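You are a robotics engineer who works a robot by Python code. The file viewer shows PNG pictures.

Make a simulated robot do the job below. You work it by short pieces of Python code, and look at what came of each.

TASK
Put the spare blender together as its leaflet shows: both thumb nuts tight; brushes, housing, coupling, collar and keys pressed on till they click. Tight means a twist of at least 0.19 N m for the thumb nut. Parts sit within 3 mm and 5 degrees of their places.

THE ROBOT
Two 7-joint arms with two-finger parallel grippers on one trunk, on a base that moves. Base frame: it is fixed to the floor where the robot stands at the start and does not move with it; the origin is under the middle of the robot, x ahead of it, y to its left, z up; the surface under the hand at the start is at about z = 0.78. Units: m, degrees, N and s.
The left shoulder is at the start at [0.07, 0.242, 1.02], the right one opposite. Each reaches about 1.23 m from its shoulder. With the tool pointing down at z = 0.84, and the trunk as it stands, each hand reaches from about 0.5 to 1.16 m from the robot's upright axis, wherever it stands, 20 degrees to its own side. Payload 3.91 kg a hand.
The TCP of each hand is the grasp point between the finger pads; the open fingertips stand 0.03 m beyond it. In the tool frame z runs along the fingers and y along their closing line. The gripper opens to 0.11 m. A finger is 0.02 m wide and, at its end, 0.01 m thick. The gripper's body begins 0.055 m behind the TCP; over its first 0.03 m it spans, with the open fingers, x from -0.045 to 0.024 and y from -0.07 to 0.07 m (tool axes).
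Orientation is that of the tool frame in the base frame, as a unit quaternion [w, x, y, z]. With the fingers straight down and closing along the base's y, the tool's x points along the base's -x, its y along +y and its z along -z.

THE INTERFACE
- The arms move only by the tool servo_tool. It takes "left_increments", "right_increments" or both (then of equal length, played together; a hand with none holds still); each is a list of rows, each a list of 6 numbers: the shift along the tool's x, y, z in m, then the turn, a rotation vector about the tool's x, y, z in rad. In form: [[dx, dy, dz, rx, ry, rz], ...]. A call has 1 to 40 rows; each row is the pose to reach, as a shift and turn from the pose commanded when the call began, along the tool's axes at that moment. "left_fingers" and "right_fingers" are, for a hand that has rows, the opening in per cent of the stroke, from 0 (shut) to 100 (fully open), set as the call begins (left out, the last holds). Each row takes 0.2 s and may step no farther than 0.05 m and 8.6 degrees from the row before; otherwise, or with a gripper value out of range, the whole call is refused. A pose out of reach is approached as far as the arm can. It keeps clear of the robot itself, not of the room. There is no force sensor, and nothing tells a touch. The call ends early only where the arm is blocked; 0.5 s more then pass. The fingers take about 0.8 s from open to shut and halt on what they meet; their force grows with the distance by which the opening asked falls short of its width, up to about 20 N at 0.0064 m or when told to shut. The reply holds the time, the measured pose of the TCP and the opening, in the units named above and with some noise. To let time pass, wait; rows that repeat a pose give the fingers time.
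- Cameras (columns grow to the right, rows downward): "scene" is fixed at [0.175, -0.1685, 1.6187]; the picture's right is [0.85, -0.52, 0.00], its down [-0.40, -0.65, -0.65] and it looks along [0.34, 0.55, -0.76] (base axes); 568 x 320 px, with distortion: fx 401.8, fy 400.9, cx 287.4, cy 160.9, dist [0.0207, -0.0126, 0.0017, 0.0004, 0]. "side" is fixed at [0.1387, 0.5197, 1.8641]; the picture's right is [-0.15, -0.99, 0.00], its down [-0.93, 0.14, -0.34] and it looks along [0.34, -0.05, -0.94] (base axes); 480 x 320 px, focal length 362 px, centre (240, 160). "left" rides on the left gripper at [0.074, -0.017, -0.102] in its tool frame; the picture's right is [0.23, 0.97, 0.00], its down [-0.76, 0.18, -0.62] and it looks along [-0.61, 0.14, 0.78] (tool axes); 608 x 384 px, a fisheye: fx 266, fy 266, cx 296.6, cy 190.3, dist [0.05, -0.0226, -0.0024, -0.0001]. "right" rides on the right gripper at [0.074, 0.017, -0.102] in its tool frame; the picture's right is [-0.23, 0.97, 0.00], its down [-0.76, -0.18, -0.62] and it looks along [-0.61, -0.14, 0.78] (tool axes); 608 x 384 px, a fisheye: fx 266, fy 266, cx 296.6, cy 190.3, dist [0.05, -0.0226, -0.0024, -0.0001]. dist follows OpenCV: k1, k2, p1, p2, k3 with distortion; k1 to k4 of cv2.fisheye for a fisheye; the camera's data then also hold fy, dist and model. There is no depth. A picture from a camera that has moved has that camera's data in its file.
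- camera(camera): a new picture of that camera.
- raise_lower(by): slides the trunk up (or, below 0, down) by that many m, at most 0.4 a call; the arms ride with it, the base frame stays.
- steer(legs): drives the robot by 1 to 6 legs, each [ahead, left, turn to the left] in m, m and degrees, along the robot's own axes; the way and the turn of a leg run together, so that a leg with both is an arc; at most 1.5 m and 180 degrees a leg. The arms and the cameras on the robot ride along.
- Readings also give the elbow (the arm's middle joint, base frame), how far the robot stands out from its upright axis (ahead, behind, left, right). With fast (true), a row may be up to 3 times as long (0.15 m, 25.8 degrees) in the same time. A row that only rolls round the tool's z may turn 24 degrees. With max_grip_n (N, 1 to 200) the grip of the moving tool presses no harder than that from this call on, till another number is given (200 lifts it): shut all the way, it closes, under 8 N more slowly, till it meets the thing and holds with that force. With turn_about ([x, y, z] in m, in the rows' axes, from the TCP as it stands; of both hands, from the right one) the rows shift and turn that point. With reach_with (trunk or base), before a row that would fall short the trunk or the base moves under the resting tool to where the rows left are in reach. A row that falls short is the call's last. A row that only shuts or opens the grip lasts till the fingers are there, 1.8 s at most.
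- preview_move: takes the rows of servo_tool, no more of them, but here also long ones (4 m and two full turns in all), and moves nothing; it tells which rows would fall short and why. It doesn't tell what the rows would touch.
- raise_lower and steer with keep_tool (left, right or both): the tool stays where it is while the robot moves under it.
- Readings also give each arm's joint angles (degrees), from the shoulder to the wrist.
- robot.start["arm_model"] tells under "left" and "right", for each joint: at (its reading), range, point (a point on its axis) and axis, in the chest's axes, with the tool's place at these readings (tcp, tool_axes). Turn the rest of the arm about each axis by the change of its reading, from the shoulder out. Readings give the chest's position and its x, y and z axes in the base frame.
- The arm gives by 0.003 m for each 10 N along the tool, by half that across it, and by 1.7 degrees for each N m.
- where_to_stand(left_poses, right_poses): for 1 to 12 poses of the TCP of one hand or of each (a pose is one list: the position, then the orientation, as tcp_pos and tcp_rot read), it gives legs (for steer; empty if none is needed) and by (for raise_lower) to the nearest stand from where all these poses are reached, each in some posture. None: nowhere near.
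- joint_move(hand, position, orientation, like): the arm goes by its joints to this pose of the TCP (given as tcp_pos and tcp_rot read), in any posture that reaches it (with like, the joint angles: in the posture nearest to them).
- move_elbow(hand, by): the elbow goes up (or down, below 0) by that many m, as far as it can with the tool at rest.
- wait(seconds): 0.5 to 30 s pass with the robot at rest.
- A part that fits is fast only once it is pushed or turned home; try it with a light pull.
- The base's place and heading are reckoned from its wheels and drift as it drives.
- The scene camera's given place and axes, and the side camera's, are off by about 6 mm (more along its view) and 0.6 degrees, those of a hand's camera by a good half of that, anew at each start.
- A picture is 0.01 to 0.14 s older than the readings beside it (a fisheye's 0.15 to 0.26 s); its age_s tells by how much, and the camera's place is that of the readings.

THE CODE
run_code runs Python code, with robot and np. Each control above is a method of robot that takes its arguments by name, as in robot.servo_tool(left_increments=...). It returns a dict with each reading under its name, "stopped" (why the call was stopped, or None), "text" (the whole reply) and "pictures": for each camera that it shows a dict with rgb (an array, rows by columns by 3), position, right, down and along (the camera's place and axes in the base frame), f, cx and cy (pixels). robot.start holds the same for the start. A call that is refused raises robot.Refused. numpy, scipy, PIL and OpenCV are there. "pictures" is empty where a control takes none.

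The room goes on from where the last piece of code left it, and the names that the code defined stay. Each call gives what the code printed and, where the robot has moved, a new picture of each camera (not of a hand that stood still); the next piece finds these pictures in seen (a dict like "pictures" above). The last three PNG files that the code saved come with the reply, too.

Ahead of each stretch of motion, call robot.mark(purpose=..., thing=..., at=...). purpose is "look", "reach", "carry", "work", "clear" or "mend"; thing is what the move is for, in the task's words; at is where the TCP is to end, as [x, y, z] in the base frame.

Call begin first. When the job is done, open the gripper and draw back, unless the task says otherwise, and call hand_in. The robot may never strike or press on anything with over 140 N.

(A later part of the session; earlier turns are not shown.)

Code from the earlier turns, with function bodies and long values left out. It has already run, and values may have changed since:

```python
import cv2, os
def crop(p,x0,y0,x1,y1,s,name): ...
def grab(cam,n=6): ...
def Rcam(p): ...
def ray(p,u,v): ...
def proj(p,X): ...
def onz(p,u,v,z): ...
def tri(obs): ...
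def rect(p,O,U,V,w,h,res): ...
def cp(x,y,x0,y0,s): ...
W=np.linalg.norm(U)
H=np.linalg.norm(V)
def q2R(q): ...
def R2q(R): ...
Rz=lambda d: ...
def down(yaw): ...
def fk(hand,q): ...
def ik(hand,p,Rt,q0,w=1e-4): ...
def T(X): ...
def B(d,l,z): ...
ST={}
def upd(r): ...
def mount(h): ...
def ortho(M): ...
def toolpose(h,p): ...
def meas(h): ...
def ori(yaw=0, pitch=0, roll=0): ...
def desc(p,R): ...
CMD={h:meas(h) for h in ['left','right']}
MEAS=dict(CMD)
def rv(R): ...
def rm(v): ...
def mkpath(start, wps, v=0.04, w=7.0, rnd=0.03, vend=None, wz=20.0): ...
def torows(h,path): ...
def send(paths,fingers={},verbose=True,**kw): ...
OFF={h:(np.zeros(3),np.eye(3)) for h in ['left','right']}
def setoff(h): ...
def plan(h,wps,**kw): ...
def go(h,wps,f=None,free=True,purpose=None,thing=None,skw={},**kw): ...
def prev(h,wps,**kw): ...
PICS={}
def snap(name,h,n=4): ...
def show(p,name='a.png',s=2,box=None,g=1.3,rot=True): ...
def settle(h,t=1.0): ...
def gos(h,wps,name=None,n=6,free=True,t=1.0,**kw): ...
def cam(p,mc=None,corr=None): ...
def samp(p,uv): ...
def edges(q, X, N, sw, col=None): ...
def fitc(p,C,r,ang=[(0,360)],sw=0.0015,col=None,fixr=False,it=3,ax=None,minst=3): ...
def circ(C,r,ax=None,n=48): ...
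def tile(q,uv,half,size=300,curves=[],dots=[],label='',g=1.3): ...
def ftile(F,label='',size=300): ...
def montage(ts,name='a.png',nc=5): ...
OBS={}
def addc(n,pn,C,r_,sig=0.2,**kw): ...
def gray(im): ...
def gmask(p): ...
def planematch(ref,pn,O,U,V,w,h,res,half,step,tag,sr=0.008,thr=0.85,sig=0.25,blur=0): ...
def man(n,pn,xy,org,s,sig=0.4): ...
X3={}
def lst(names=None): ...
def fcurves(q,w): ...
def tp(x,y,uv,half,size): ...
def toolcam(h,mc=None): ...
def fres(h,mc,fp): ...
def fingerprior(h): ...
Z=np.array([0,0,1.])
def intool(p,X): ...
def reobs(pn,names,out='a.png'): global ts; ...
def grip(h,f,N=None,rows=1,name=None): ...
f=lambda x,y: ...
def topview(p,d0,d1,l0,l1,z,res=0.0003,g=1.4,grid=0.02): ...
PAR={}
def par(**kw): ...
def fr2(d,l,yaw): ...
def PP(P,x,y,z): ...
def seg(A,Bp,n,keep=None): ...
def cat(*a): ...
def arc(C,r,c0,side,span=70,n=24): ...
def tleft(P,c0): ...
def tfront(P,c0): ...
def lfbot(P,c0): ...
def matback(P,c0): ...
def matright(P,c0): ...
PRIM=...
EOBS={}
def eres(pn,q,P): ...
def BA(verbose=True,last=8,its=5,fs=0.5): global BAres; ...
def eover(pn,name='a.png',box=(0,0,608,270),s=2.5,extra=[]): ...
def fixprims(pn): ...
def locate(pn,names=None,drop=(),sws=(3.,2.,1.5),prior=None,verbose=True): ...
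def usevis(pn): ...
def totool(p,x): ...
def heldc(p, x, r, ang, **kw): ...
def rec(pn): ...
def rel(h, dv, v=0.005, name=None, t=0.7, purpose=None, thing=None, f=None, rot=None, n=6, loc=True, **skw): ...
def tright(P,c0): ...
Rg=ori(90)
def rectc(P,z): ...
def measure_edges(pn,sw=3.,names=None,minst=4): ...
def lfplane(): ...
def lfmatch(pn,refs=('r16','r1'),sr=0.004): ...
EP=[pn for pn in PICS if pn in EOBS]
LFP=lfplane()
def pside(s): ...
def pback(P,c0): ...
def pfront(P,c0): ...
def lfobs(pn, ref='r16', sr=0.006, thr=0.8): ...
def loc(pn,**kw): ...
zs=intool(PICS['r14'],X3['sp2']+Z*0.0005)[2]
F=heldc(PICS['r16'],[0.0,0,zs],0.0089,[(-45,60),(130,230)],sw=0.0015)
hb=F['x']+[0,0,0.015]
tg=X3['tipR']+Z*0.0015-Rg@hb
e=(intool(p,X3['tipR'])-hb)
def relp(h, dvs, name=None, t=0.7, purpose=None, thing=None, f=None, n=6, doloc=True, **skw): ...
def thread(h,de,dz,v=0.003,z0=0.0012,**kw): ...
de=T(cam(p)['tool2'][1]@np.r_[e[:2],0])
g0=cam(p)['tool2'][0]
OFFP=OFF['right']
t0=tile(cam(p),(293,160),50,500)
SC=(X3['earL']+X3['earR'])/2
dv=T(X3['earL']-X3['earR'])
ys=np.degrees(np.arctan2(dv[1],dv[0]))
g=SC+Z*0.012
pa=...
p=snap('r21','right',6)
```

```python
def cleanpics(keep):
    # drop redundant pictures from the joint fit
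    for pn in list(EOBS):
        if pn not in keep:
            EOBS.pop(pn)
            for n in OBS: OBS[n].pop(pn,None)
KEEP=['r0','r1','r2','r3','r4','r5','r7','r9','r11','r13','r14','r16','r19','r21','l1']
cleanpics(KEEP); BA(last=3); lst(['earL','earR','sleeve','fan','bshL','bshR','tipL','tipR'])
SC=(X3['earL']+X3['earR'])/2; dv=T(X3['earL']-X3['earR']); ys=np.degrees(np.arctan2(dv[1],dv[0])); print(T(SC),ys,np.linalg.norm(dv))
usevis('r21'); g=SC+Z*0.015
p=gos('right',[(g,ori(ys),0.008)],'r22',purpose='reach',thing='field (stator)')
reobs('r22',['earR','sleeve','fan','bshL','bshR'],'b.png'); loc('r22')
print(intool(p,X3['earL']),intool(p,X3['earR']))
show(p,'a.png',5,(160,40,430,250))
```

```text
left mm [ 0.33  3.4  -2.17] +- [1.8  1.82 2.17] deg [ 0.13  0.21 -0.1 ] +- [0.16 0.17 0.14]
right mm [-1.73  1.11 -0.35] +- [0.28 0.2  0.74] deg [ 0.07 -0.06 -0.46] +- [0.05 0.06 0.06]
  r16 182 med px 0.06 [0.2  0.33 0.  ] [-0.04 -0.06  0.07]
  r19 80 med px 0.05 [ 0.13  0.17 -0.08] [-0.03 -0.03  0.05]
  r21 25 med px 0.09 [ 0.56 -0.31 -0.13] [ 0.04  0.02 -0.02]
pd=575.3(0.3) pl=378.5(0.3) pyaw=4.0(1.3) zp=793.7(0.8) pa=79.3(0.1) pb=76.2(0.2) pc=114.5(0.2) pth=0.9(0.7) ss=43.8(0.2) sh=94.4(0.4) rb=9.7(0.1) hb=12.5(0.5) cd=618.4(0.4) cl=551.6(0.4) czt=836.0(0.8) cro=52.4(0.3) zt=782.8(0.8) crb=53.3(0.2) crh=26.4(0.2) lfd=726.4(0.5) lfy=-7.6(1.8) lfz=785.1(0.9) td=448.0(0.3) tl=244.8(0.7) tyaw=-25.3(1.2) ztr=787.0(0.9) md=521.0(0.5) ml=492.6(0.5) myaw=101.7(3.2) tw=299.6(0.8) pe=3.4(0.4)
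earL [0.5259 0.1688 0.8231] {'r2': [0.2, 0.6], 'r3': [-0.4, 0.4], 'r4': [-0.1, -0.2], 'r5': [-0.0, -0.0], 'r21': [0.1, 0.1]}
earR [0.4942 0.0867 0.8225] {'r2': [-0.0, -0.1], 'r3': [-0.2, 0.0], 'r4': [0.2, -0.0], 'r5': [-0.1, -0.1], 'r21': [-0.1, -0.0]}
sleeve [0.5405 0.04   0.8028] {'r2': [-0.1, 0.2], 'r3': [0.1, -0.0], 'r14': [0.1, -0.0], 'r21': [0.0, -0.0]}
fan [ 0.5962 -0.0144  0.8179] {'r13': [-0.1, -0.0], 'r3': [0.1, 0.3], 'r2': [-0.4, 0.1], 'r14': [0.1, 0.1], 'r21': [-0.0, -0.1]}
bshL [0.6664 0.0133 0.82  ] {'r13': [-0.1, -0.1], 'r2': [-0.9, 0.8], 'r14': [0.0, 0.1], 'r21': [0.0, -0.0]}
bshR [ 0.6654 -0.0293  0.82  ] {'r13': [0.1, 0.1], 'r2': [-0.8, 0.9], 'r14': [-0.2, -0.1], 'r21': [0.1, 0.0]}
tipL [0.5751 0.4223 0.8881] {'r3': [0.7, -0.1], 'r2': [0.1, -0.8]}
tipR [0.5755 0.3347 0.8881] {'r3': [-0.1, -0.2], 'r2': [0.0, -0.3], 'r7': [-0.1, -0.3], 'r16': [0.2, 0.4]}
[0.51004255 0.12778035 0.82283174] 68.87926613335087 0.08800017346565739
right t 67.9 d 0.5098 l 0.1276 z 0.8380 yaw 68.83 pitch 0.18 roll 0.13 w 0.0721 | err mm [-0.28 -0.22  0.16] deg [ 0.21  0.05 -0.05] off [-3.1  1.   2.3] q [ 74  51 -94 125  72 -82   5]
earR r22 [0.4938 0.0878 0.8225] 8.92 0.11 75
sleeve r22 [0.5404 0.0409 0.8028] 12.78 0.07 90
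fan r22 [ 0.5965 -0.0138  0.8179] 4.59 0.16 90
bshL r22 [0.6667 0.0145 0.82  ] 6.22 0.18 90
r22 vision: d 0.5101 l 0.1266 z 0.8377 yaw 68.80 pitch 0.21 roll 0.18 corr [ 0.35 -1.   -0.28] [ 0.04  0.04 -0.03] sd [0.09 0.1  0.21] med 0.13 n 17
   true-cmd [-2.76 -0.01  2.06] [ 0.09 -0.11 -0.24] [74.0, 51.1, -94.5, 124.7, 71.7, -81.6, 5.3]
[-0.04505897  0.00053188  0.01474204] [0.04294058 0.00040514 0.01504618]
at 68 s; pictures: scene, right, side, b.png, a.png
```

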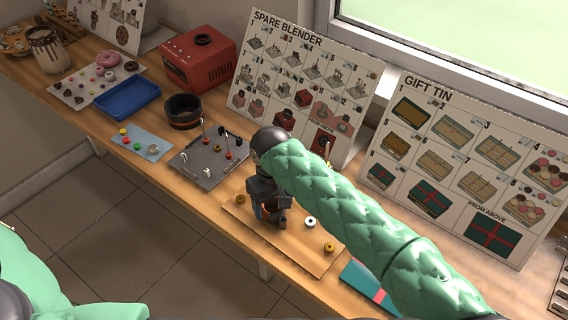

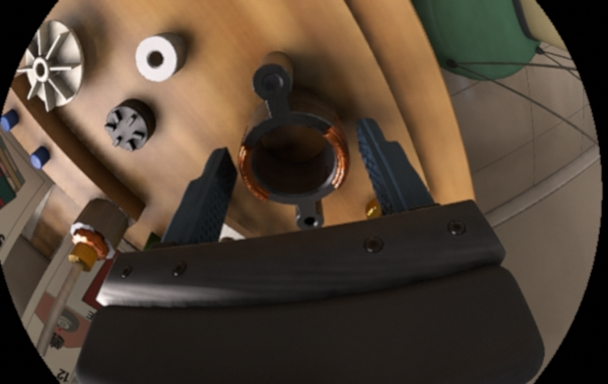

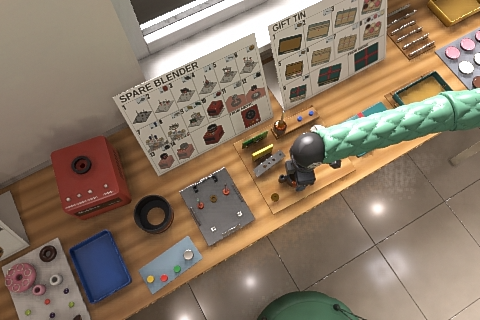

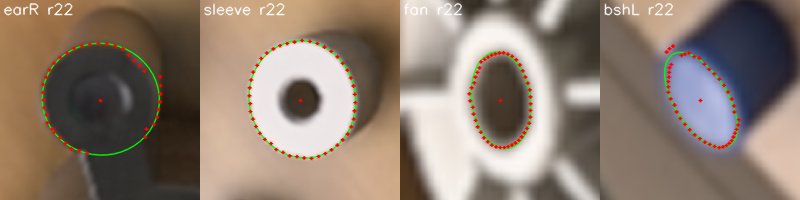

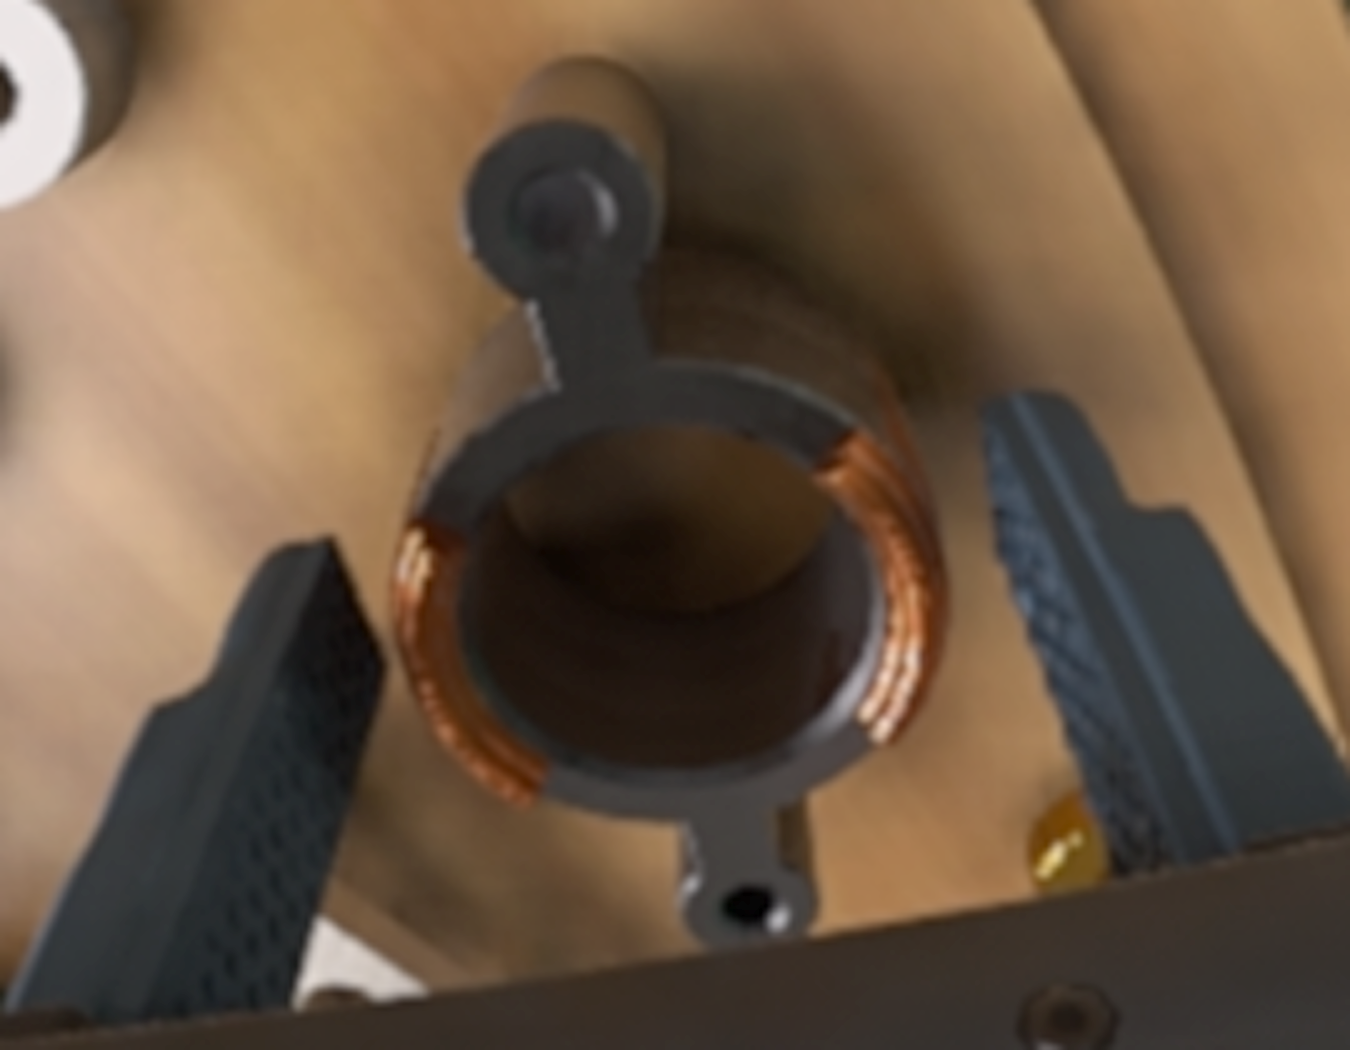

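```python
g0=cam(p)['tool2'][0]; zs=(intool(p,X3['earL'])[2]+intool(p,X3['earR'])[2])/2
p=grip('right',0,200,name='r23')
def ears(p,a=None,b=None):
    Fa=heldc(p,[0.043,0,zs] if a is None else a,0.0088,[(-120,120)],sw=0.0015)
    Fb=heldc(p,[-0.045,0,zs] if b is None else b,0.0088,[(50,135),(225,310)],sw=0.0015,fixr=True)
    print('ears',np.round(Fa['x']*1e3,2),round(Fa['r']*1e3,2),np.round(Fb['x']*1e3,2),'dist',np.linalg.norm(Fa['x']-Fb['x'])); return Fa,Fb
Fa,Fb=ears(p); t0=[ftile(Fa),ftile(Fb)]
assert 0.045<ST['right_grip_width']<0.062
hc=(Fa['x']+Fb['x'])/2+[0,0,0.036]
Rg=ori(90.2); PC=PP(PAR,0,0,PAR['sh']); tg=PC+Z*0.012-Rg@hc
OFF['right']=(B(-0.003,0.0019,0.0025),OFFP[1])
p=gos('right',[(g0+Z*0.05,ori(ys),0.02),(B(0.54,0.22,0.965),ori(82),0.035),(tg+Z*0.025,Rg,0.035),(tg,Rg,0.008)],'r24',purpose='carry',thing='field (stator)')
def occl(p,pts,dil=3):
    m=p.setdefault('occ',np.zeros(p['rgb'].shape[:2],np.uint8)); h=cv2.convexHull(np.round(proj(cam(p),np.array(pts))).astype(np.int32)); t=np.zeros_like(m); cv2.fillConvexPoly(t,h,1); m|=cv2.dilate(t,np.ones((2*dil+1,)*2,np.uint8))
def cyl(C,r,h): return np.r_[circ(C,r),circ(np.array(C)+Z*h,r)]
def occ_stator(p):
    c=totool(p,hc); occl(p,cyl(c,0.029,0.04)); occl(p,np.r_[cyl(totool(p,Fa['x']+[0,0,.036]),0.009,.036),cyl(totool(p,Fb['x']+[0,0,.036]),0.009,.036)])
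occ_stator(p); loc('r24',drop=('bushT','bushB'))
Fa,Fb=ears(p,Fa['x'],Fb['x']); montage(t0+[ftile(Fa),ftile(Fb)])
print('R',np.round((intool(p,X3['tipR'])-Fa['x']-[0,0,.036])*1e3,2),'L',np.round((intool(p,X3['tipL'])-Fb['x']-[0,0,.036])*1e3,2))
eover('r24','b.png',extra=[np.array([X3['tipL'],X3['baseL']]),np.array([X3['tipR'],X3['baseR']]),circ(totool(p,Fa['x']+[0,0,.036]),0.0088)]);
```

```text
right t 69.4 w 0.0566 d 0.5095 l 0.1276 z 0.8379 yaw 68.86 pitch 0.11 roll 0.14
ears [42.92 -0.07 14.89] 8.45 [-4.499e+01  4.000e-02  1.489e+01] dist 0.08790592637839693
right t 74.1 d 0.5745 l 0.3783 z 0.9517 yaw 89.84 pitch 0.32 roll 0.02 w 0.0566 | err mm [-0.77  0.79  0.72] deg [ 0.32  0.02 -0.36] off [-3.8  2.7  3.2] q [ 83  23 -90 110  82 -90  -4]
r24 vision: d 0.5739 l 0.3772 z 0.9512 yaw 89.84 pitch 0.20 roll 0.08 corr [-0.61 -1.04 -0.48] [-0.12  0.05  0.  ] sd [0.21 0.24 0.17] med 0.07 n 128
   true-cmd [-4.39  1.64  2.75] [-0.17 -0.2  -0.25] [82.7, 23.1, -89.6, 110.2, 82.5, -89.5, -3.9]
ears [42.58  0.17 14.89] 8.72 [-45.66  -0.53  14.89] dist 0.08824357804098892
R [ 0.18 -1.94 12.1 ] L [ 0.75 -0.65 12.4 ]
at 74 s; pictures: scene, right, side, a.png, b.png
```

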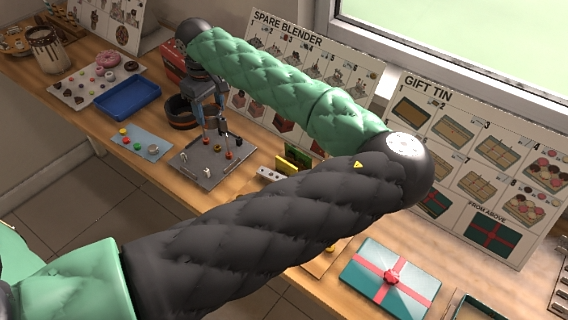

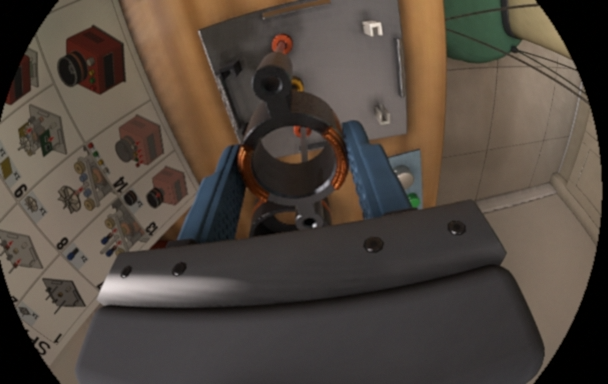

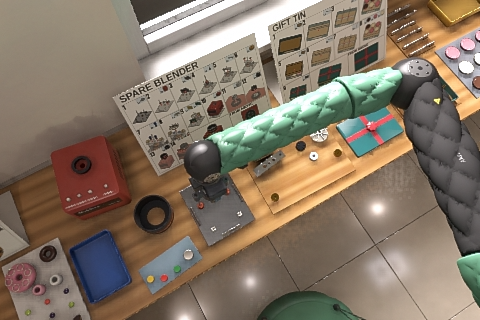

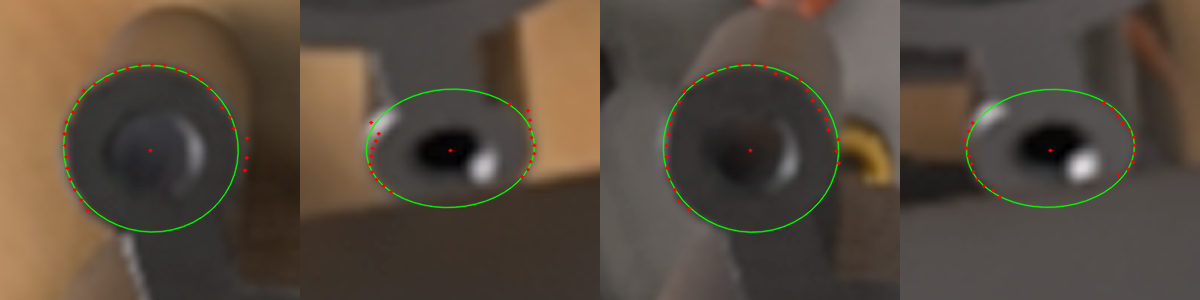

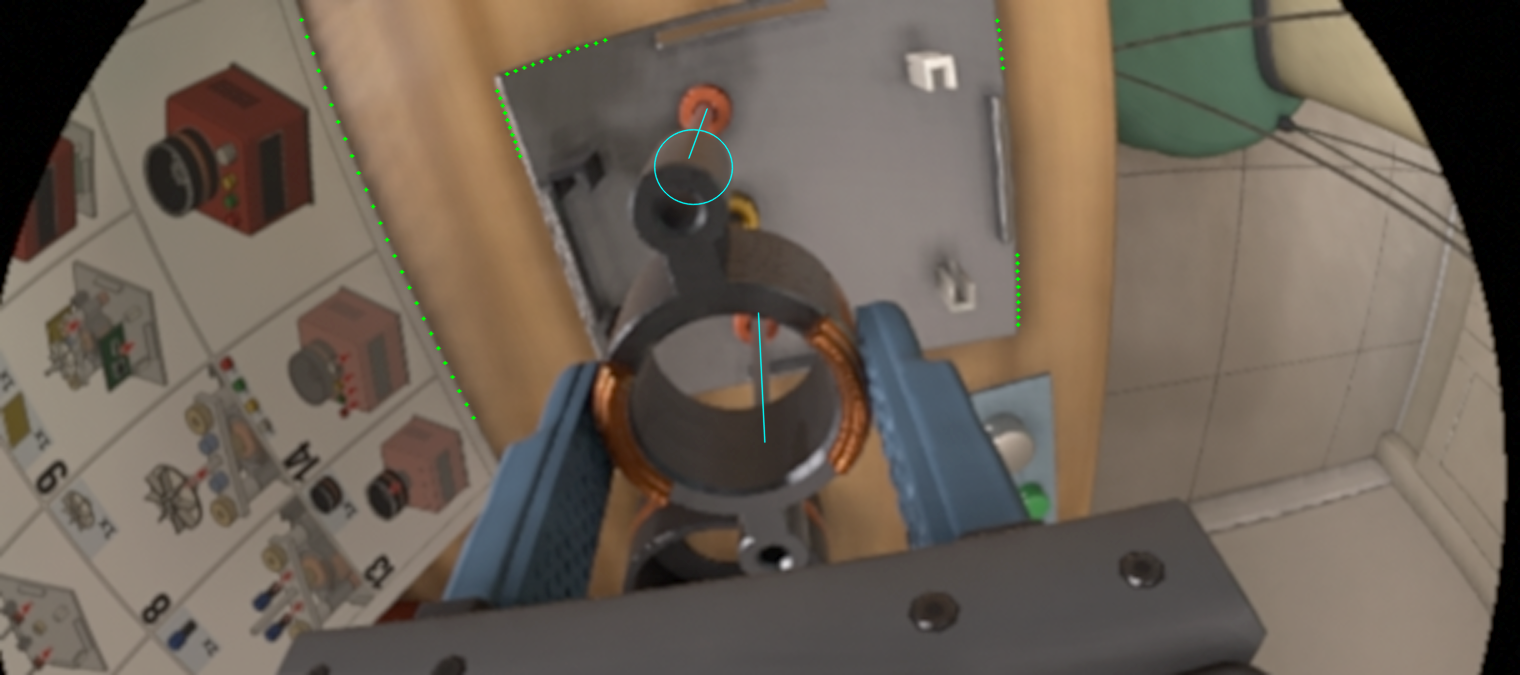

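```python
def damp(v,k=0.6,m=0.0006):
    v=np.array(v,float); n=np.linalg.norm(v)
    return v*max(k,(n-m)/n) if n>0 else v
def fine(h,pn,tg,Rg,v=0.004,name=None,rk=0.7,doloc=True,purpose=None,thing=None,t=0.8,first=0.5,**skw):
    # small correction from the vision pose of picture pn; the arm overshoots small side steps, so they are damped
    t0,R0_=cam(PICS[pn])['tool2']; D=tg-t0; lat=np.r_[damp(D[:2]),0]; Rn=rm(rk*rv(Rg@R0_.T))@CMD[h][1]; p0=CMD[h][0]
    n=max(2,int(np.ceil(abs(D[2])/v))+1); k=max(1,int(round(n*first)))
    path=[(p0+lat*min(1,(i+1)/k)+Z*D[2]*(i+1)/n, rm(rk*rv(Rg@R0_.T)*min(1,(i+1)/k))@CMD[h][1]) for i in range(n)]
    if purpose: robot.mark(purpose=purpose,thing=thing,at=[round(float(x),4) for x in tg])
    r=send({h:path},{},verbose=False,**skw); settle(h,t); print(h,'t %.1f'%ST['time_s'],'w %.4f'%ST[h+'_grip_width'])
    if name: return snap(name,h,6)
ea=np.array([0.0427,0.00005,zs+0.036]); eb=np.array([-0.0453,-0.00025,zs+0.036]); hc=(ea+eb)/2
def pairpose(ea,eb,A,Bq,dz):
    # level tool pose that puts tool points ea, eb over world points A, Bq
    w=T(A-Bq); aw=np.degrees(np.arctan2(w[1],w[0])); u=T(ori(0)@(ea-eb)); au=np.degrees(np.arctan2(u[1],u[0]))
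    R=ori((aw-au+180)%360-180); return (A+Bq)/2+Z*dz-R@((ea+eb)/2),R
tg,Rg=pairpose(ea,eb,X3['tipR'],X3['tipL'],0.002); print(desc(tg,Rg))
p=fine('right','r24',tg,Rg,name='r25',purpose='carry',thing='field (stator)')
occ_stator(p); loc('r25',drop=('bushT','bushB'))
def perr(p): 
    a=intool(p,X3['tipR'])-ea; b=intool(p,X3['tipL'])-eb; print('R',np.round(a*1e3,2),'L',np.round(b*1e3,2)); return a,b
a,b=perr(p)
```

```text
d 0.5752 l 0.3772 z 0.9410 yaw 90.42 pitch -0.00 roll 0.00
right t 76.0 w 0.0566
r25 vision: d 0.5749 l 0.3767 z 0.9404 yaw 90.42 pitch 0.19 roll 0.09 corr [-0.36  0.59  0.39] [0.03 0.05 0.08] sd [0.21 0.23 0.16] med 0.06 n 121
   true-cmd [-4.14  1.1   2.15] [-0.04 -0.14 -0.08] [82.1, 23.0, -90.5, 109.8, 81.7, -88.7, -4.6]
R [-0.53 -0.36  1.26] L [-0.2  -0.36  1.55]
at 76 s; pictures: scene, right, side
```

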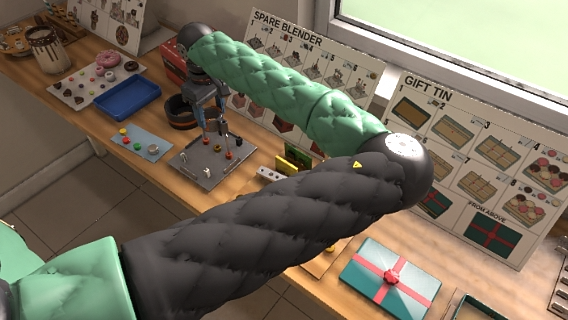

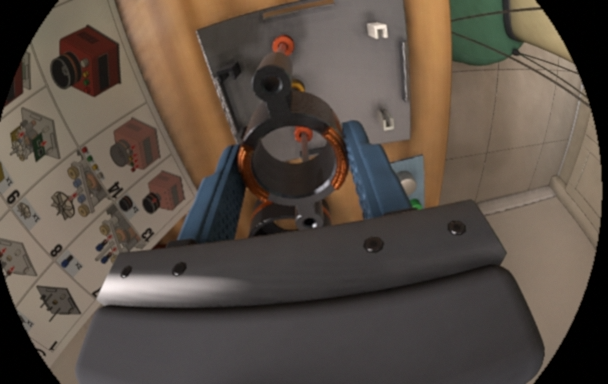

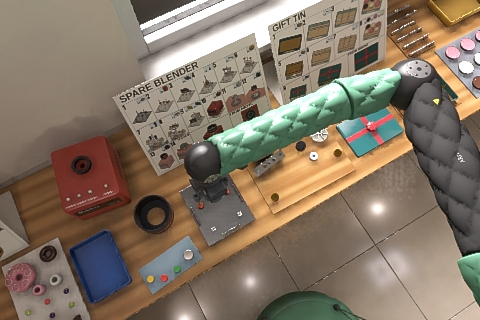

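```python
de=T(cam(p)['tool2'][1]@np.r_[((a+b)/2)[:2],0])*0.6
p=thread('right',de,0.013,name='r26',purpose='carry',thing='field (stator)',doloc=False)
occ_stator(p); loc('r26',drop=('bushT','bushB')); a,b=perr(p); Fa,Fb=ears(p,Fa['x'],Fb['x'])
```

```text
right t 78.3 d 0.5762 l 0.3774 z 0.9271 yaw 90.37 pitch 0.20 roll 0.04 w 0.0566 off [-3.1  1.6  1.8]
r26 vision: d 0.5757 l 0.3768 z 0.9269 yaw 90.40 pitch 0.19 roll 0.12 corr [-0.42 -0.64 -0.15] [-0.02  0.08  0.02] sd [0.19 0.22 0.15] med 0.08 n 117
   true-cmd [-3.55  0.98  1.65] [-0.04 -0.11 -0.1 ] [81.3, 23.0, -91.0, 109.4, 80.6, -88.1, -4.8]
R [ -0.48   0.42 -12.23] L [ -0.15   0.46 -11.94]
ears [42.63 -0.17 14.89] 8.48 [-45.76  -0.48  14.89] dist 0.08838733625830718
at 78 s; pictures: scene, right, side
```

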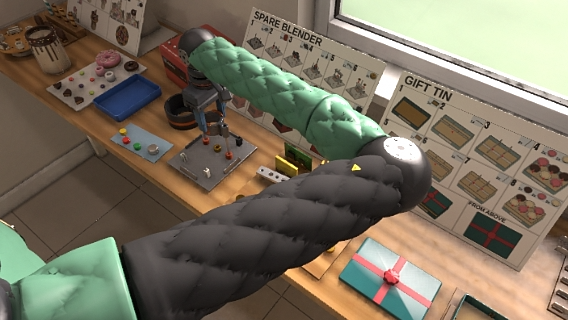

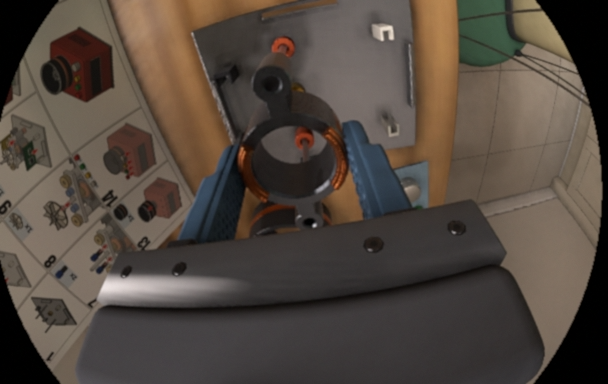

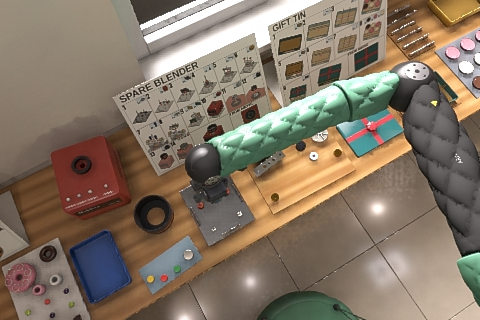

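```python
p0,Rc=CMD['right']
robot.mark(purpose='carry',thing='field (stator)',at=[round(float(x),4) for x in MEAS['right'][0]-Z*0.0675])
send({'right':mkpath(CMD['right'],[(p0+B(-0.0001,0.0002,-0.060),Rc,0.009),(p0+B(-0.0001,0.0002,-0.0678),Rc,0.003)])},verbose=False); settle('right',0.7)
p=snap('r27','right',6); occ_stator(p); loc('r27',drop=('bushT','bushB')); a,b=perr(p); Fa,Fb=ears(p,Fa['x'],Fb['x'])
eover('r27','b.png');
```

```text
r27 vision: d 0.5752 l 0.3762 z 0.8596 yaw 90.21 pitch 0.23 roll 0.07 corr [-0.36  0.41  0.92] [-0.02  0.09  0.05] sd [0.13 0.15 0.11] med 0.08 n 96
   true-cmd [-3.98  0.19  2.11] [ 0.   -0.15 -0.29] [77.6, 22.8, -94.1, 107.7, 75.9, -84.5, -5.3]
R [ -1.31  -0.12 -79.6 ] L [ -0.98   0.2  -79.24]
ears [42.81  0.19 14.89] 8.55 [-45.08  -0.07  14.89] dist 0.08789527433403331
at 81 s; pictures: scene, right, side, b.png
```

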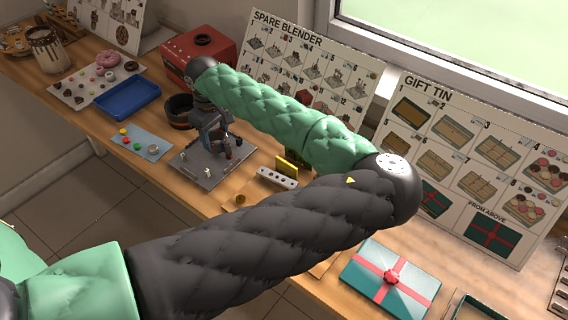

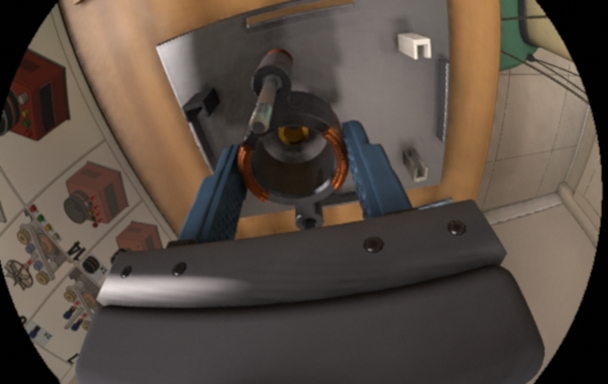

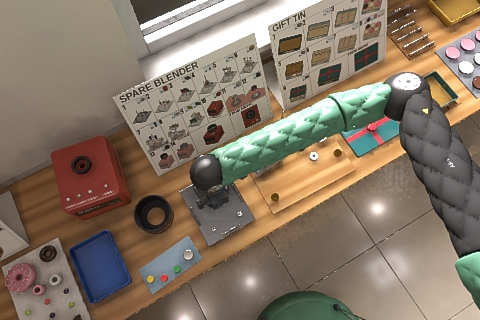

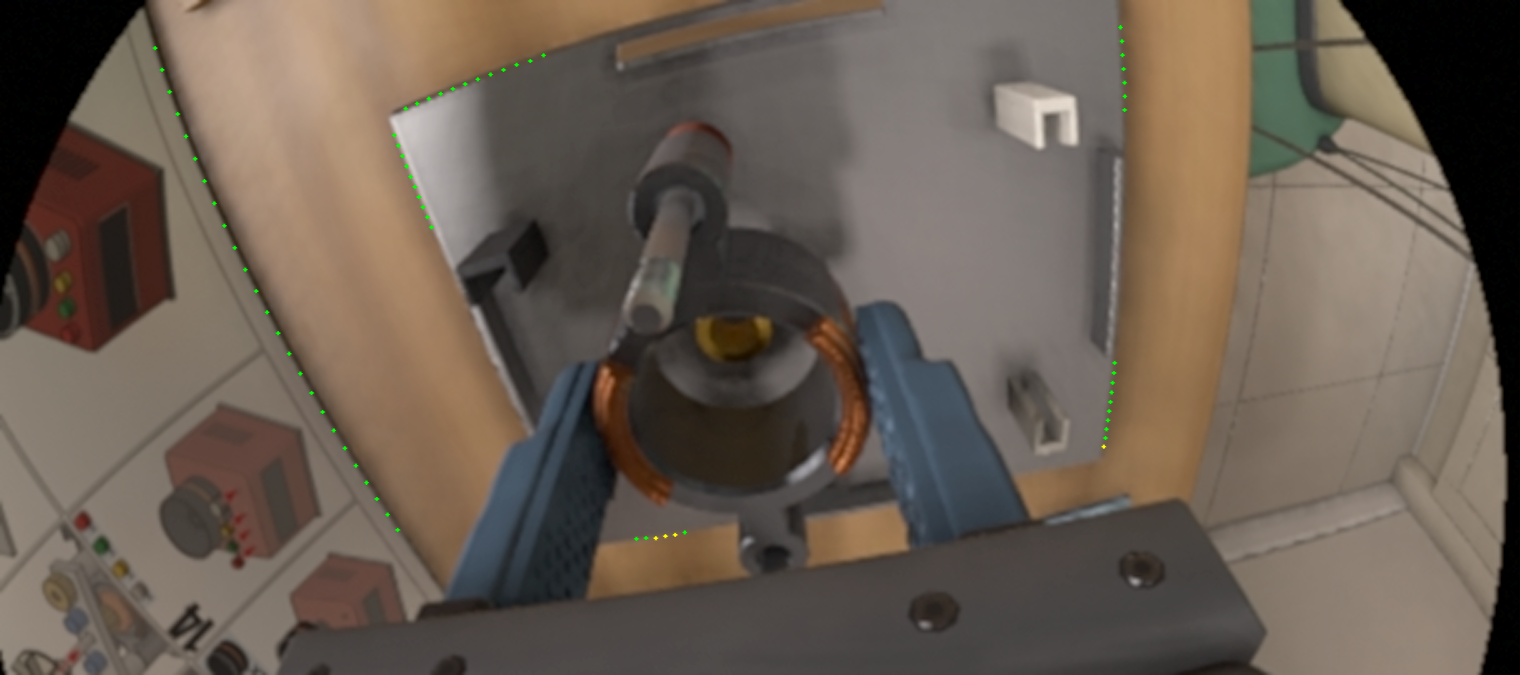

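```python
q=cam(PICS['r27']); F=fitc(PICS['r27'],X3['tipR'],0.0021,sw=0.001); print(T(F['C']),F['r'])
montage([tile(cam(PICS['r21']),(90,243),80,720,g=1.5),tile(cam(PICS['r22']),(80,265),80,720,g=1.5)],'a.png')
montage([tile(cam(PICS['r2']),(72,195),50,600,g=1.5),tile(cam(PICS['scene0']),(326,165),30,600),ftile(F,size=600)[:,150:450]],'b.png')
```

```text
[0.57610478 0.33470013 0.88809285] 0.002070706344431245
at 81 s; pictures: a.png, b.png
```

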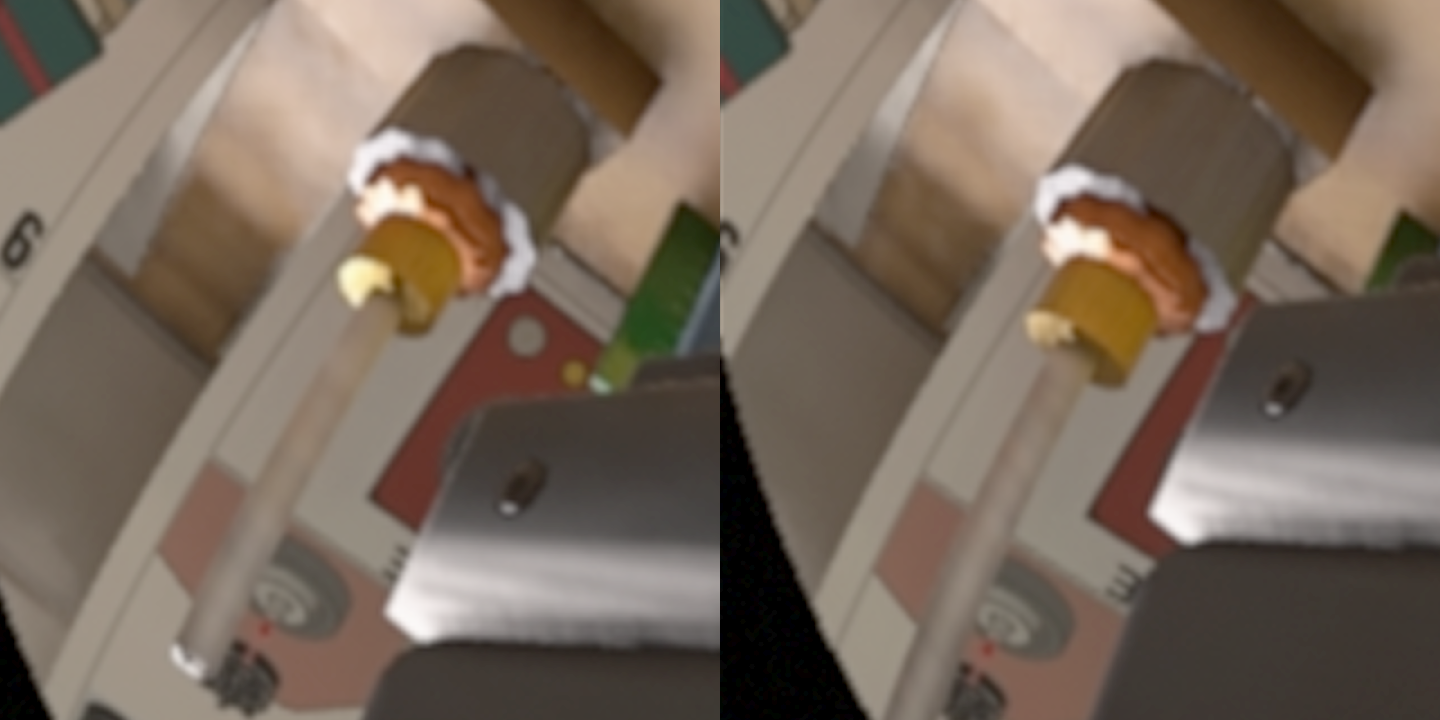

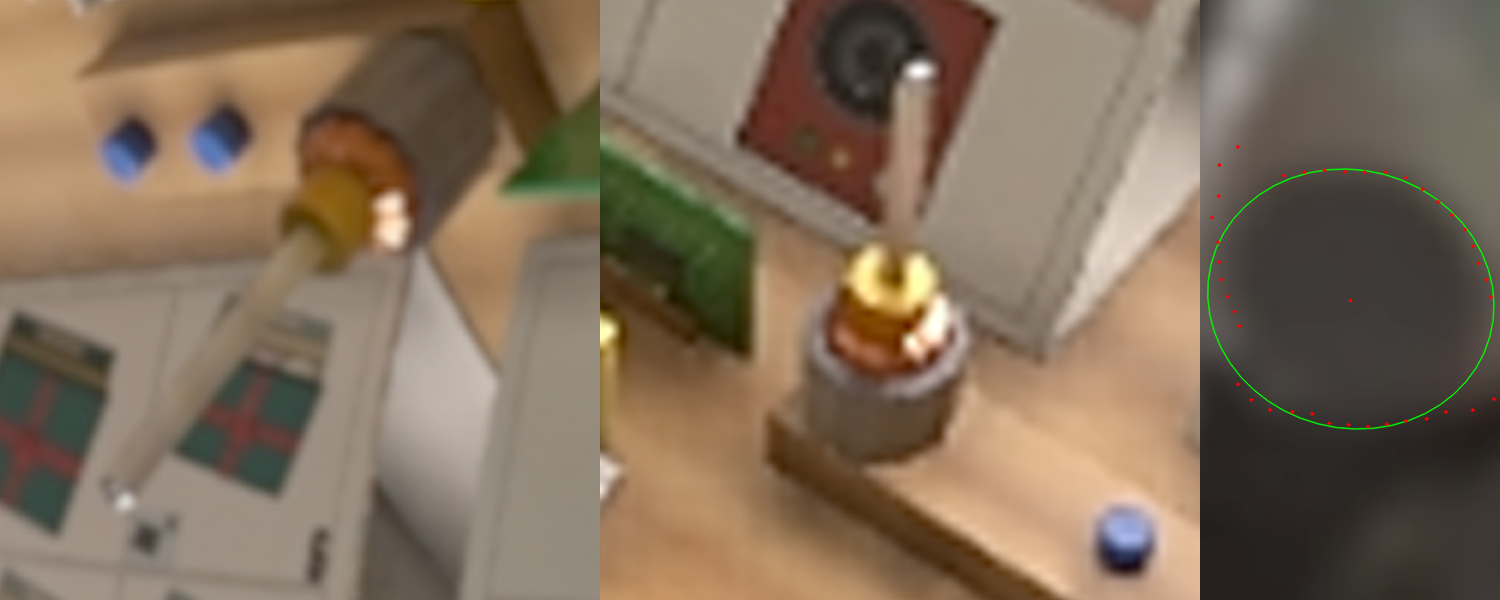

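```python
def ob(n,pn,uv,s=0.4): OBS.setdefault(n,{})[pn]=(np.array(uv,float),s)
ob('rtip','r21',tp(196,660,(90,243),80,720),.5); ob('rtip','r2',tp(118,493,(72,195),50,600),.5)
ob('rcom','r21',tp(383,296,(90,243),80,720),.5); ob('rcom','r22',tp(355,350,(80,265),80,720),.5); ob('rcom','r2',tp(313,238,(72,195),50,600),.5)
ob('bshR','r2',tp(123,162,(72,195),50,600),.4); ob('bshL','r2',tp(212,150,(72,195),50,600),.4)
ob('tipR','r27',F['uv'],0.3)
KEEP+=['r22','r27']; cleanpics(KEEP); BA(last=2); lst(['rtip','rcom','tipR','tipL','bshL','bshR'])
RC=X3['rcom'].copy()
def rotor(C,zs_=((0.805,0.018),(0.841,0.018),(0.85,0.014),(0.865,0.010),(0.945,0.004))):
    return [circ([C[0],C[1],z],r) for z,r in zs_]
tt=[]
for pn,uv,h in [('r21',(90,243),80),('r2',(72,195),50),('r14',(85,270),80)]:
    tt.append(tile(cam(PICS[pn]),uv,h,500,rotor(RC),g=1.5))
montage(tt)
```

```text
left mm [ 0.05  3.18 -2.09] +- [1.79 1.8  2.17] deg [ 0.13  0.22 -0.1 ] +- [0.16 0.17 0.14]
right mm [-1.77  1.18 -0.32] +- [0.26 0.18 0.73] deg [ 0.09 -0.06 -0.44] +- [0.04 0.06 0.06]
  r22 19 med px 0.08 [ 0.35 -0.91 -0.32] [ 0.04  0.04 -0.01]
  r27 98 med px 0.06 [-0.59  0.29  0.69] [-0.04 -0.02  0.03]
pd=575.5(0.3) pl=378.5(0.2) pyaw=3.0(1.2) zp=793.5(0.8) pa=79.4(0.1) pb=76.0(0.2) pc=114.6(0.2) pth=0.3(0.6) ss=43.9(0.1) sh=94.5(0.4) rb=9.7(0.1) hb=12.4(0.5) cd=618.6(0.4) cl=551.5(0.4) czt=835.9(0.8) cro=52.4(0.3) zt=782.7(0.8) crb=53.3(0.2) crh=26.4(0.2) lfd=726.5(0.5) lfy=-8.1(1.7) lfz=784.9(0.9) td=448.1(0.3) tl=244.9(0.6) tyaw=-25.8(1.2) ztr=787.0(0.9) md=521.2(0.4) ml=492.5(0.5) myaw=101.2(3.2) tw=299.4(0.8) pe=3.4(0.3)
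rtip [0.6687 0.0893 0.9316] {'r21': [-0.1, 0.1], 'r2': [0.1, -0.1]}
rcom [0.6687 0.0882 0.8581] {'r21': [0.3, 0.1], 'r22': [-0.1, -0.2], 'r2': [-0.2, 0.5]}
tipR [0.5756 0.3346 0.8881] {'r3': [-0.1, -0.1], 'r2': [-0.1, -0.1], 'r7': [-0.2, -0.2], 'r16': [0.0, 0.3], 'r27': [0.3, -0.0]}
tipL [0.5754 0.4224 0.8881] {'r3': [0.8, 0.1], 'r2': [0.1, -0.6]}
bshL [0.6667 0.0136 0.8198] {'r13': [-0.1, -0.1], 'r2': [-0.5, 0.6], 'r14': [0.1, 0.1], 'r21': [0.1, 0.0], 'r22': [-0.1, -0.0]}
bshR [ 0.6656 -0.0292  0.8198] {'r13': [0.0, 0.0], 'r2': [-0.9, 0.2], 'r14': [-0.2, -0.1], 'r21': [0.1, 0.0]}
at 81 s; pictures: a.png
```

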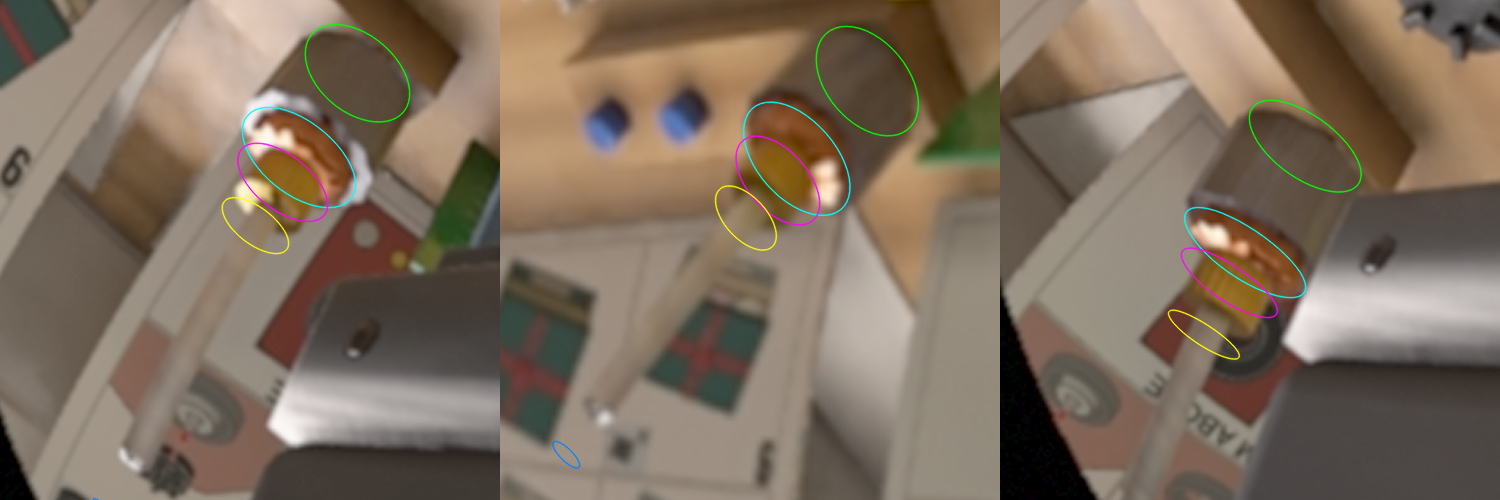

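```python
g0=cam(PICS['r27'])['tool2'][0]
robot.mark(purpose='clear',thing='field (stator)',at=[round(float(x),4) for x in g0+Z*0.07])
p=grip('right',62,name='r28'); Fa,Fb=ears(p,Fa['x'],Fb['x'])
RC=(X3['rcom']+X3['rtip'])/2; RC[2]=0
OFF['right']=(B(-0.003,0.001,0.002),OFFP[1])
send({'right':plan('right',[(g0+Z*0.045,ori(90),0.025),(g0+B(0.01,-0.03,0.085),ori(90))])[:-1]+[]},{},verbose=False) if False else None
pa=plan('right',[(g0+Z*0.075,ori(90),0.025),(RC+B(-0.005,0.06,0.985),ori(90)),(RC+Z*0.975,ori(90),0.025),(RC+Z*0.945,ori(90),0.012)])
robot.mark(purpose='reach',thing='rotor',at=[round(float(x),4) for x in RC+Z*0.945])
send({'right':pa[:4]},{},verbose=False); send({'right':pa[4:]},{'right':25},verbose=False); settle('right')
p=snap('r29','right',6)
reobs('r29',['sleeve','fan','bshL','bshR','nutB','brL','brR','brC','brbL'],'b.png'); loc('r29')
print(intool(p,X3['rtip']),intool(p,X3['rcom']))
eover('r29','a.png',extra=[circ(X3['rtip'],0.004),circ(X3['rcom'],0.01)]);
```

```text
right t 82.5 w 0.0685 d 0.5745 l 0.3756 z 0.8593 yaw 90.68 pitch 0.27 roll 0.10
ears [42.55 -0.05 14.89] 8.21 [-43.61  -0.78  14.89] dist 0.0861672832150826
brR r29 [0.592  0.1344 0.8171] 3.43 0.08 90
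brC r29 [0.5864 0.1781 0.8171] 4.06 0.07 90
brbL r29 [0.5837 0.1957 0.8171] 5.85 0.13 90
r29 vision: d 0.6677 l 0.0898 z 0.9456 yaw 89.83 pitch 0.22 roll 0.30 corr [ 0.38 -0.56  0.18] [ 0.04  0.05 -0.01] sd [0.31 0.35 0.44] med 0.09 n 41
   true-cmd [-3.95  2.1   2.63] [-0.15  0.02 -0.07] [82.3, 47.8, -88.8, 107.4, 83.8, -87.0, -31.3]
[ 0.00059538 -0.00101069  0.01403946] [ 0.00199238 -0.00142596  0.08754475]
at 88 s; pictures: scene, right, side, b.png, a.png
```

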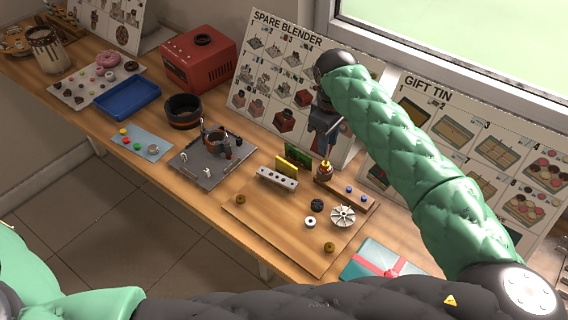

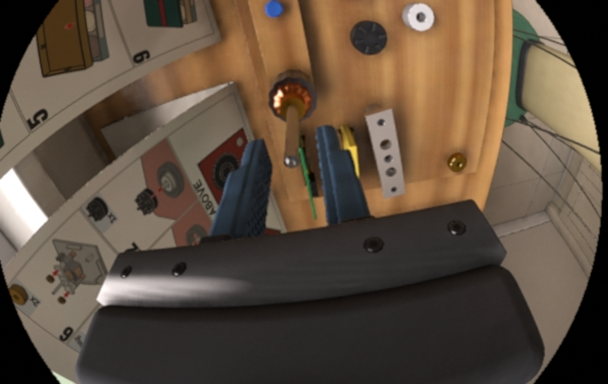

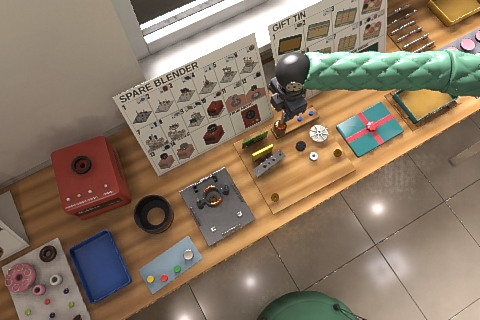

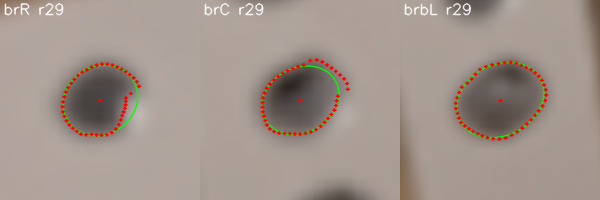

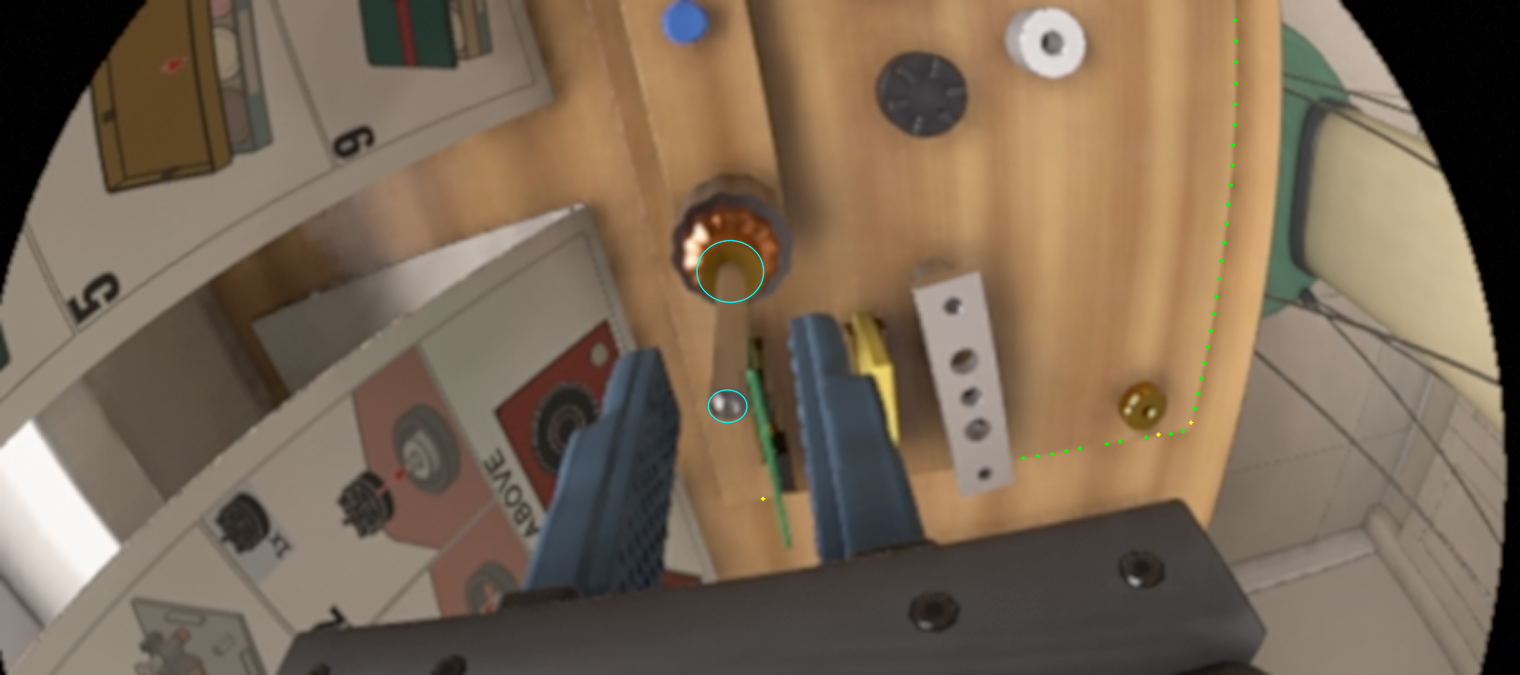

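```python
ts=[]
addc('sleeve','r29',X3['sleeve'],0.013,sw=0.0015); addc('bshL','r29',X3['bshL'],0.0064,sw=0.0015); addc('nutA','r29',X3['nutA'],0.0122,sw=0.0015,sig=0.4)
F=fitc(p,B(0.589,0.056,0.803),0.016,sw=0.004); ts.append(ftile(F,size=200)); print(T(F['C']),F['r'])
F=fitc(p,RC+Z*0.837,0.019,sw=0.002,ang=[(-60,60),(120,240)]); ts.append(ftile(F,size=200)); print(T(F['C']),F['r'])
montage(ts,'b.png'); loc('r29')
p=fine('right','r29',RC+Z*0.902,ori(90),v=0.008,name='r30',purpose='reach',thing='rotor')
reobs('r30',['sleeve','brL','brR','brC','brbL'],'c.png'); loc('r30')
print(intool(p,X3['rtip']),intool(p,X3['rcom']))
eover('r30','a.png',box=(200,60,480,250),s=5,extra=[circ(X3['rtip'],0.004),circ(X3['rcom'],0.01),circ(RC+Z*0.837,0.019)]);
```

```text
sleeve r29 [0.5402 0.0406 0.8029] 13.01 0.1 90
bshL r29 [0.6669 0.0141 0.8198] 6.75 0.14 79
nutA r29 [0.4889 0.2145 0.8004] 12.55 0.21 88
[0.59102973 0.0554427  0.803     ] 0.015735007317542585
[0.66850316 0.08886162 0.837     ] 0.019920703701557158
r29 vision: d 0.6677 l 0.0894 z 0.9458 yaw 89.79 pitch 0.25 roll 0.28 corr [ 0.34 -0.98  0.33] [ 0.08  0.03 -0.05] sd [0.22 0.24 0.32] med 0.10 n 47
   true-cmd [-3.99  1.68  2.78] [-0.12  0.   -0.1 ] [82.3, 47.8, -88.8, 107.4, 83.8, -87.0, -31.3]
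right t 90.1 w 0.0279
sleeve r30 [0.5393 0.0406 0.8029] 13.04 0.09 90
brR r30 [0.5916 0.1344 0.8171] 3.43 0.05 90
brC r30 [0.5854 0.1782 0.8171] 4.47 0.07 90
r30 vision: d 0.6694 l 0.0892 z 0.9012 yaw 89.89 pitch 0.16 roll 0.29 corr [ 0.77 -0.36 -0.31] [ 0.01 -0.02  0.02] sd [0.23 0.27 0.35] med 0.08 n 28
   true-cmd [-2.87  1.92  1.97] [-0.03  0.21 -0.15] [80.0, 47.3, -90.6, 106.2, 81.3, -84.0, -31.7]
[-0.00013232  0.00088912 -0.03038593] [0.00119089 0.00048656 0.0431208 ]
at 90 s; pictures: scene, right, side, b.png, c.png, a.png
```

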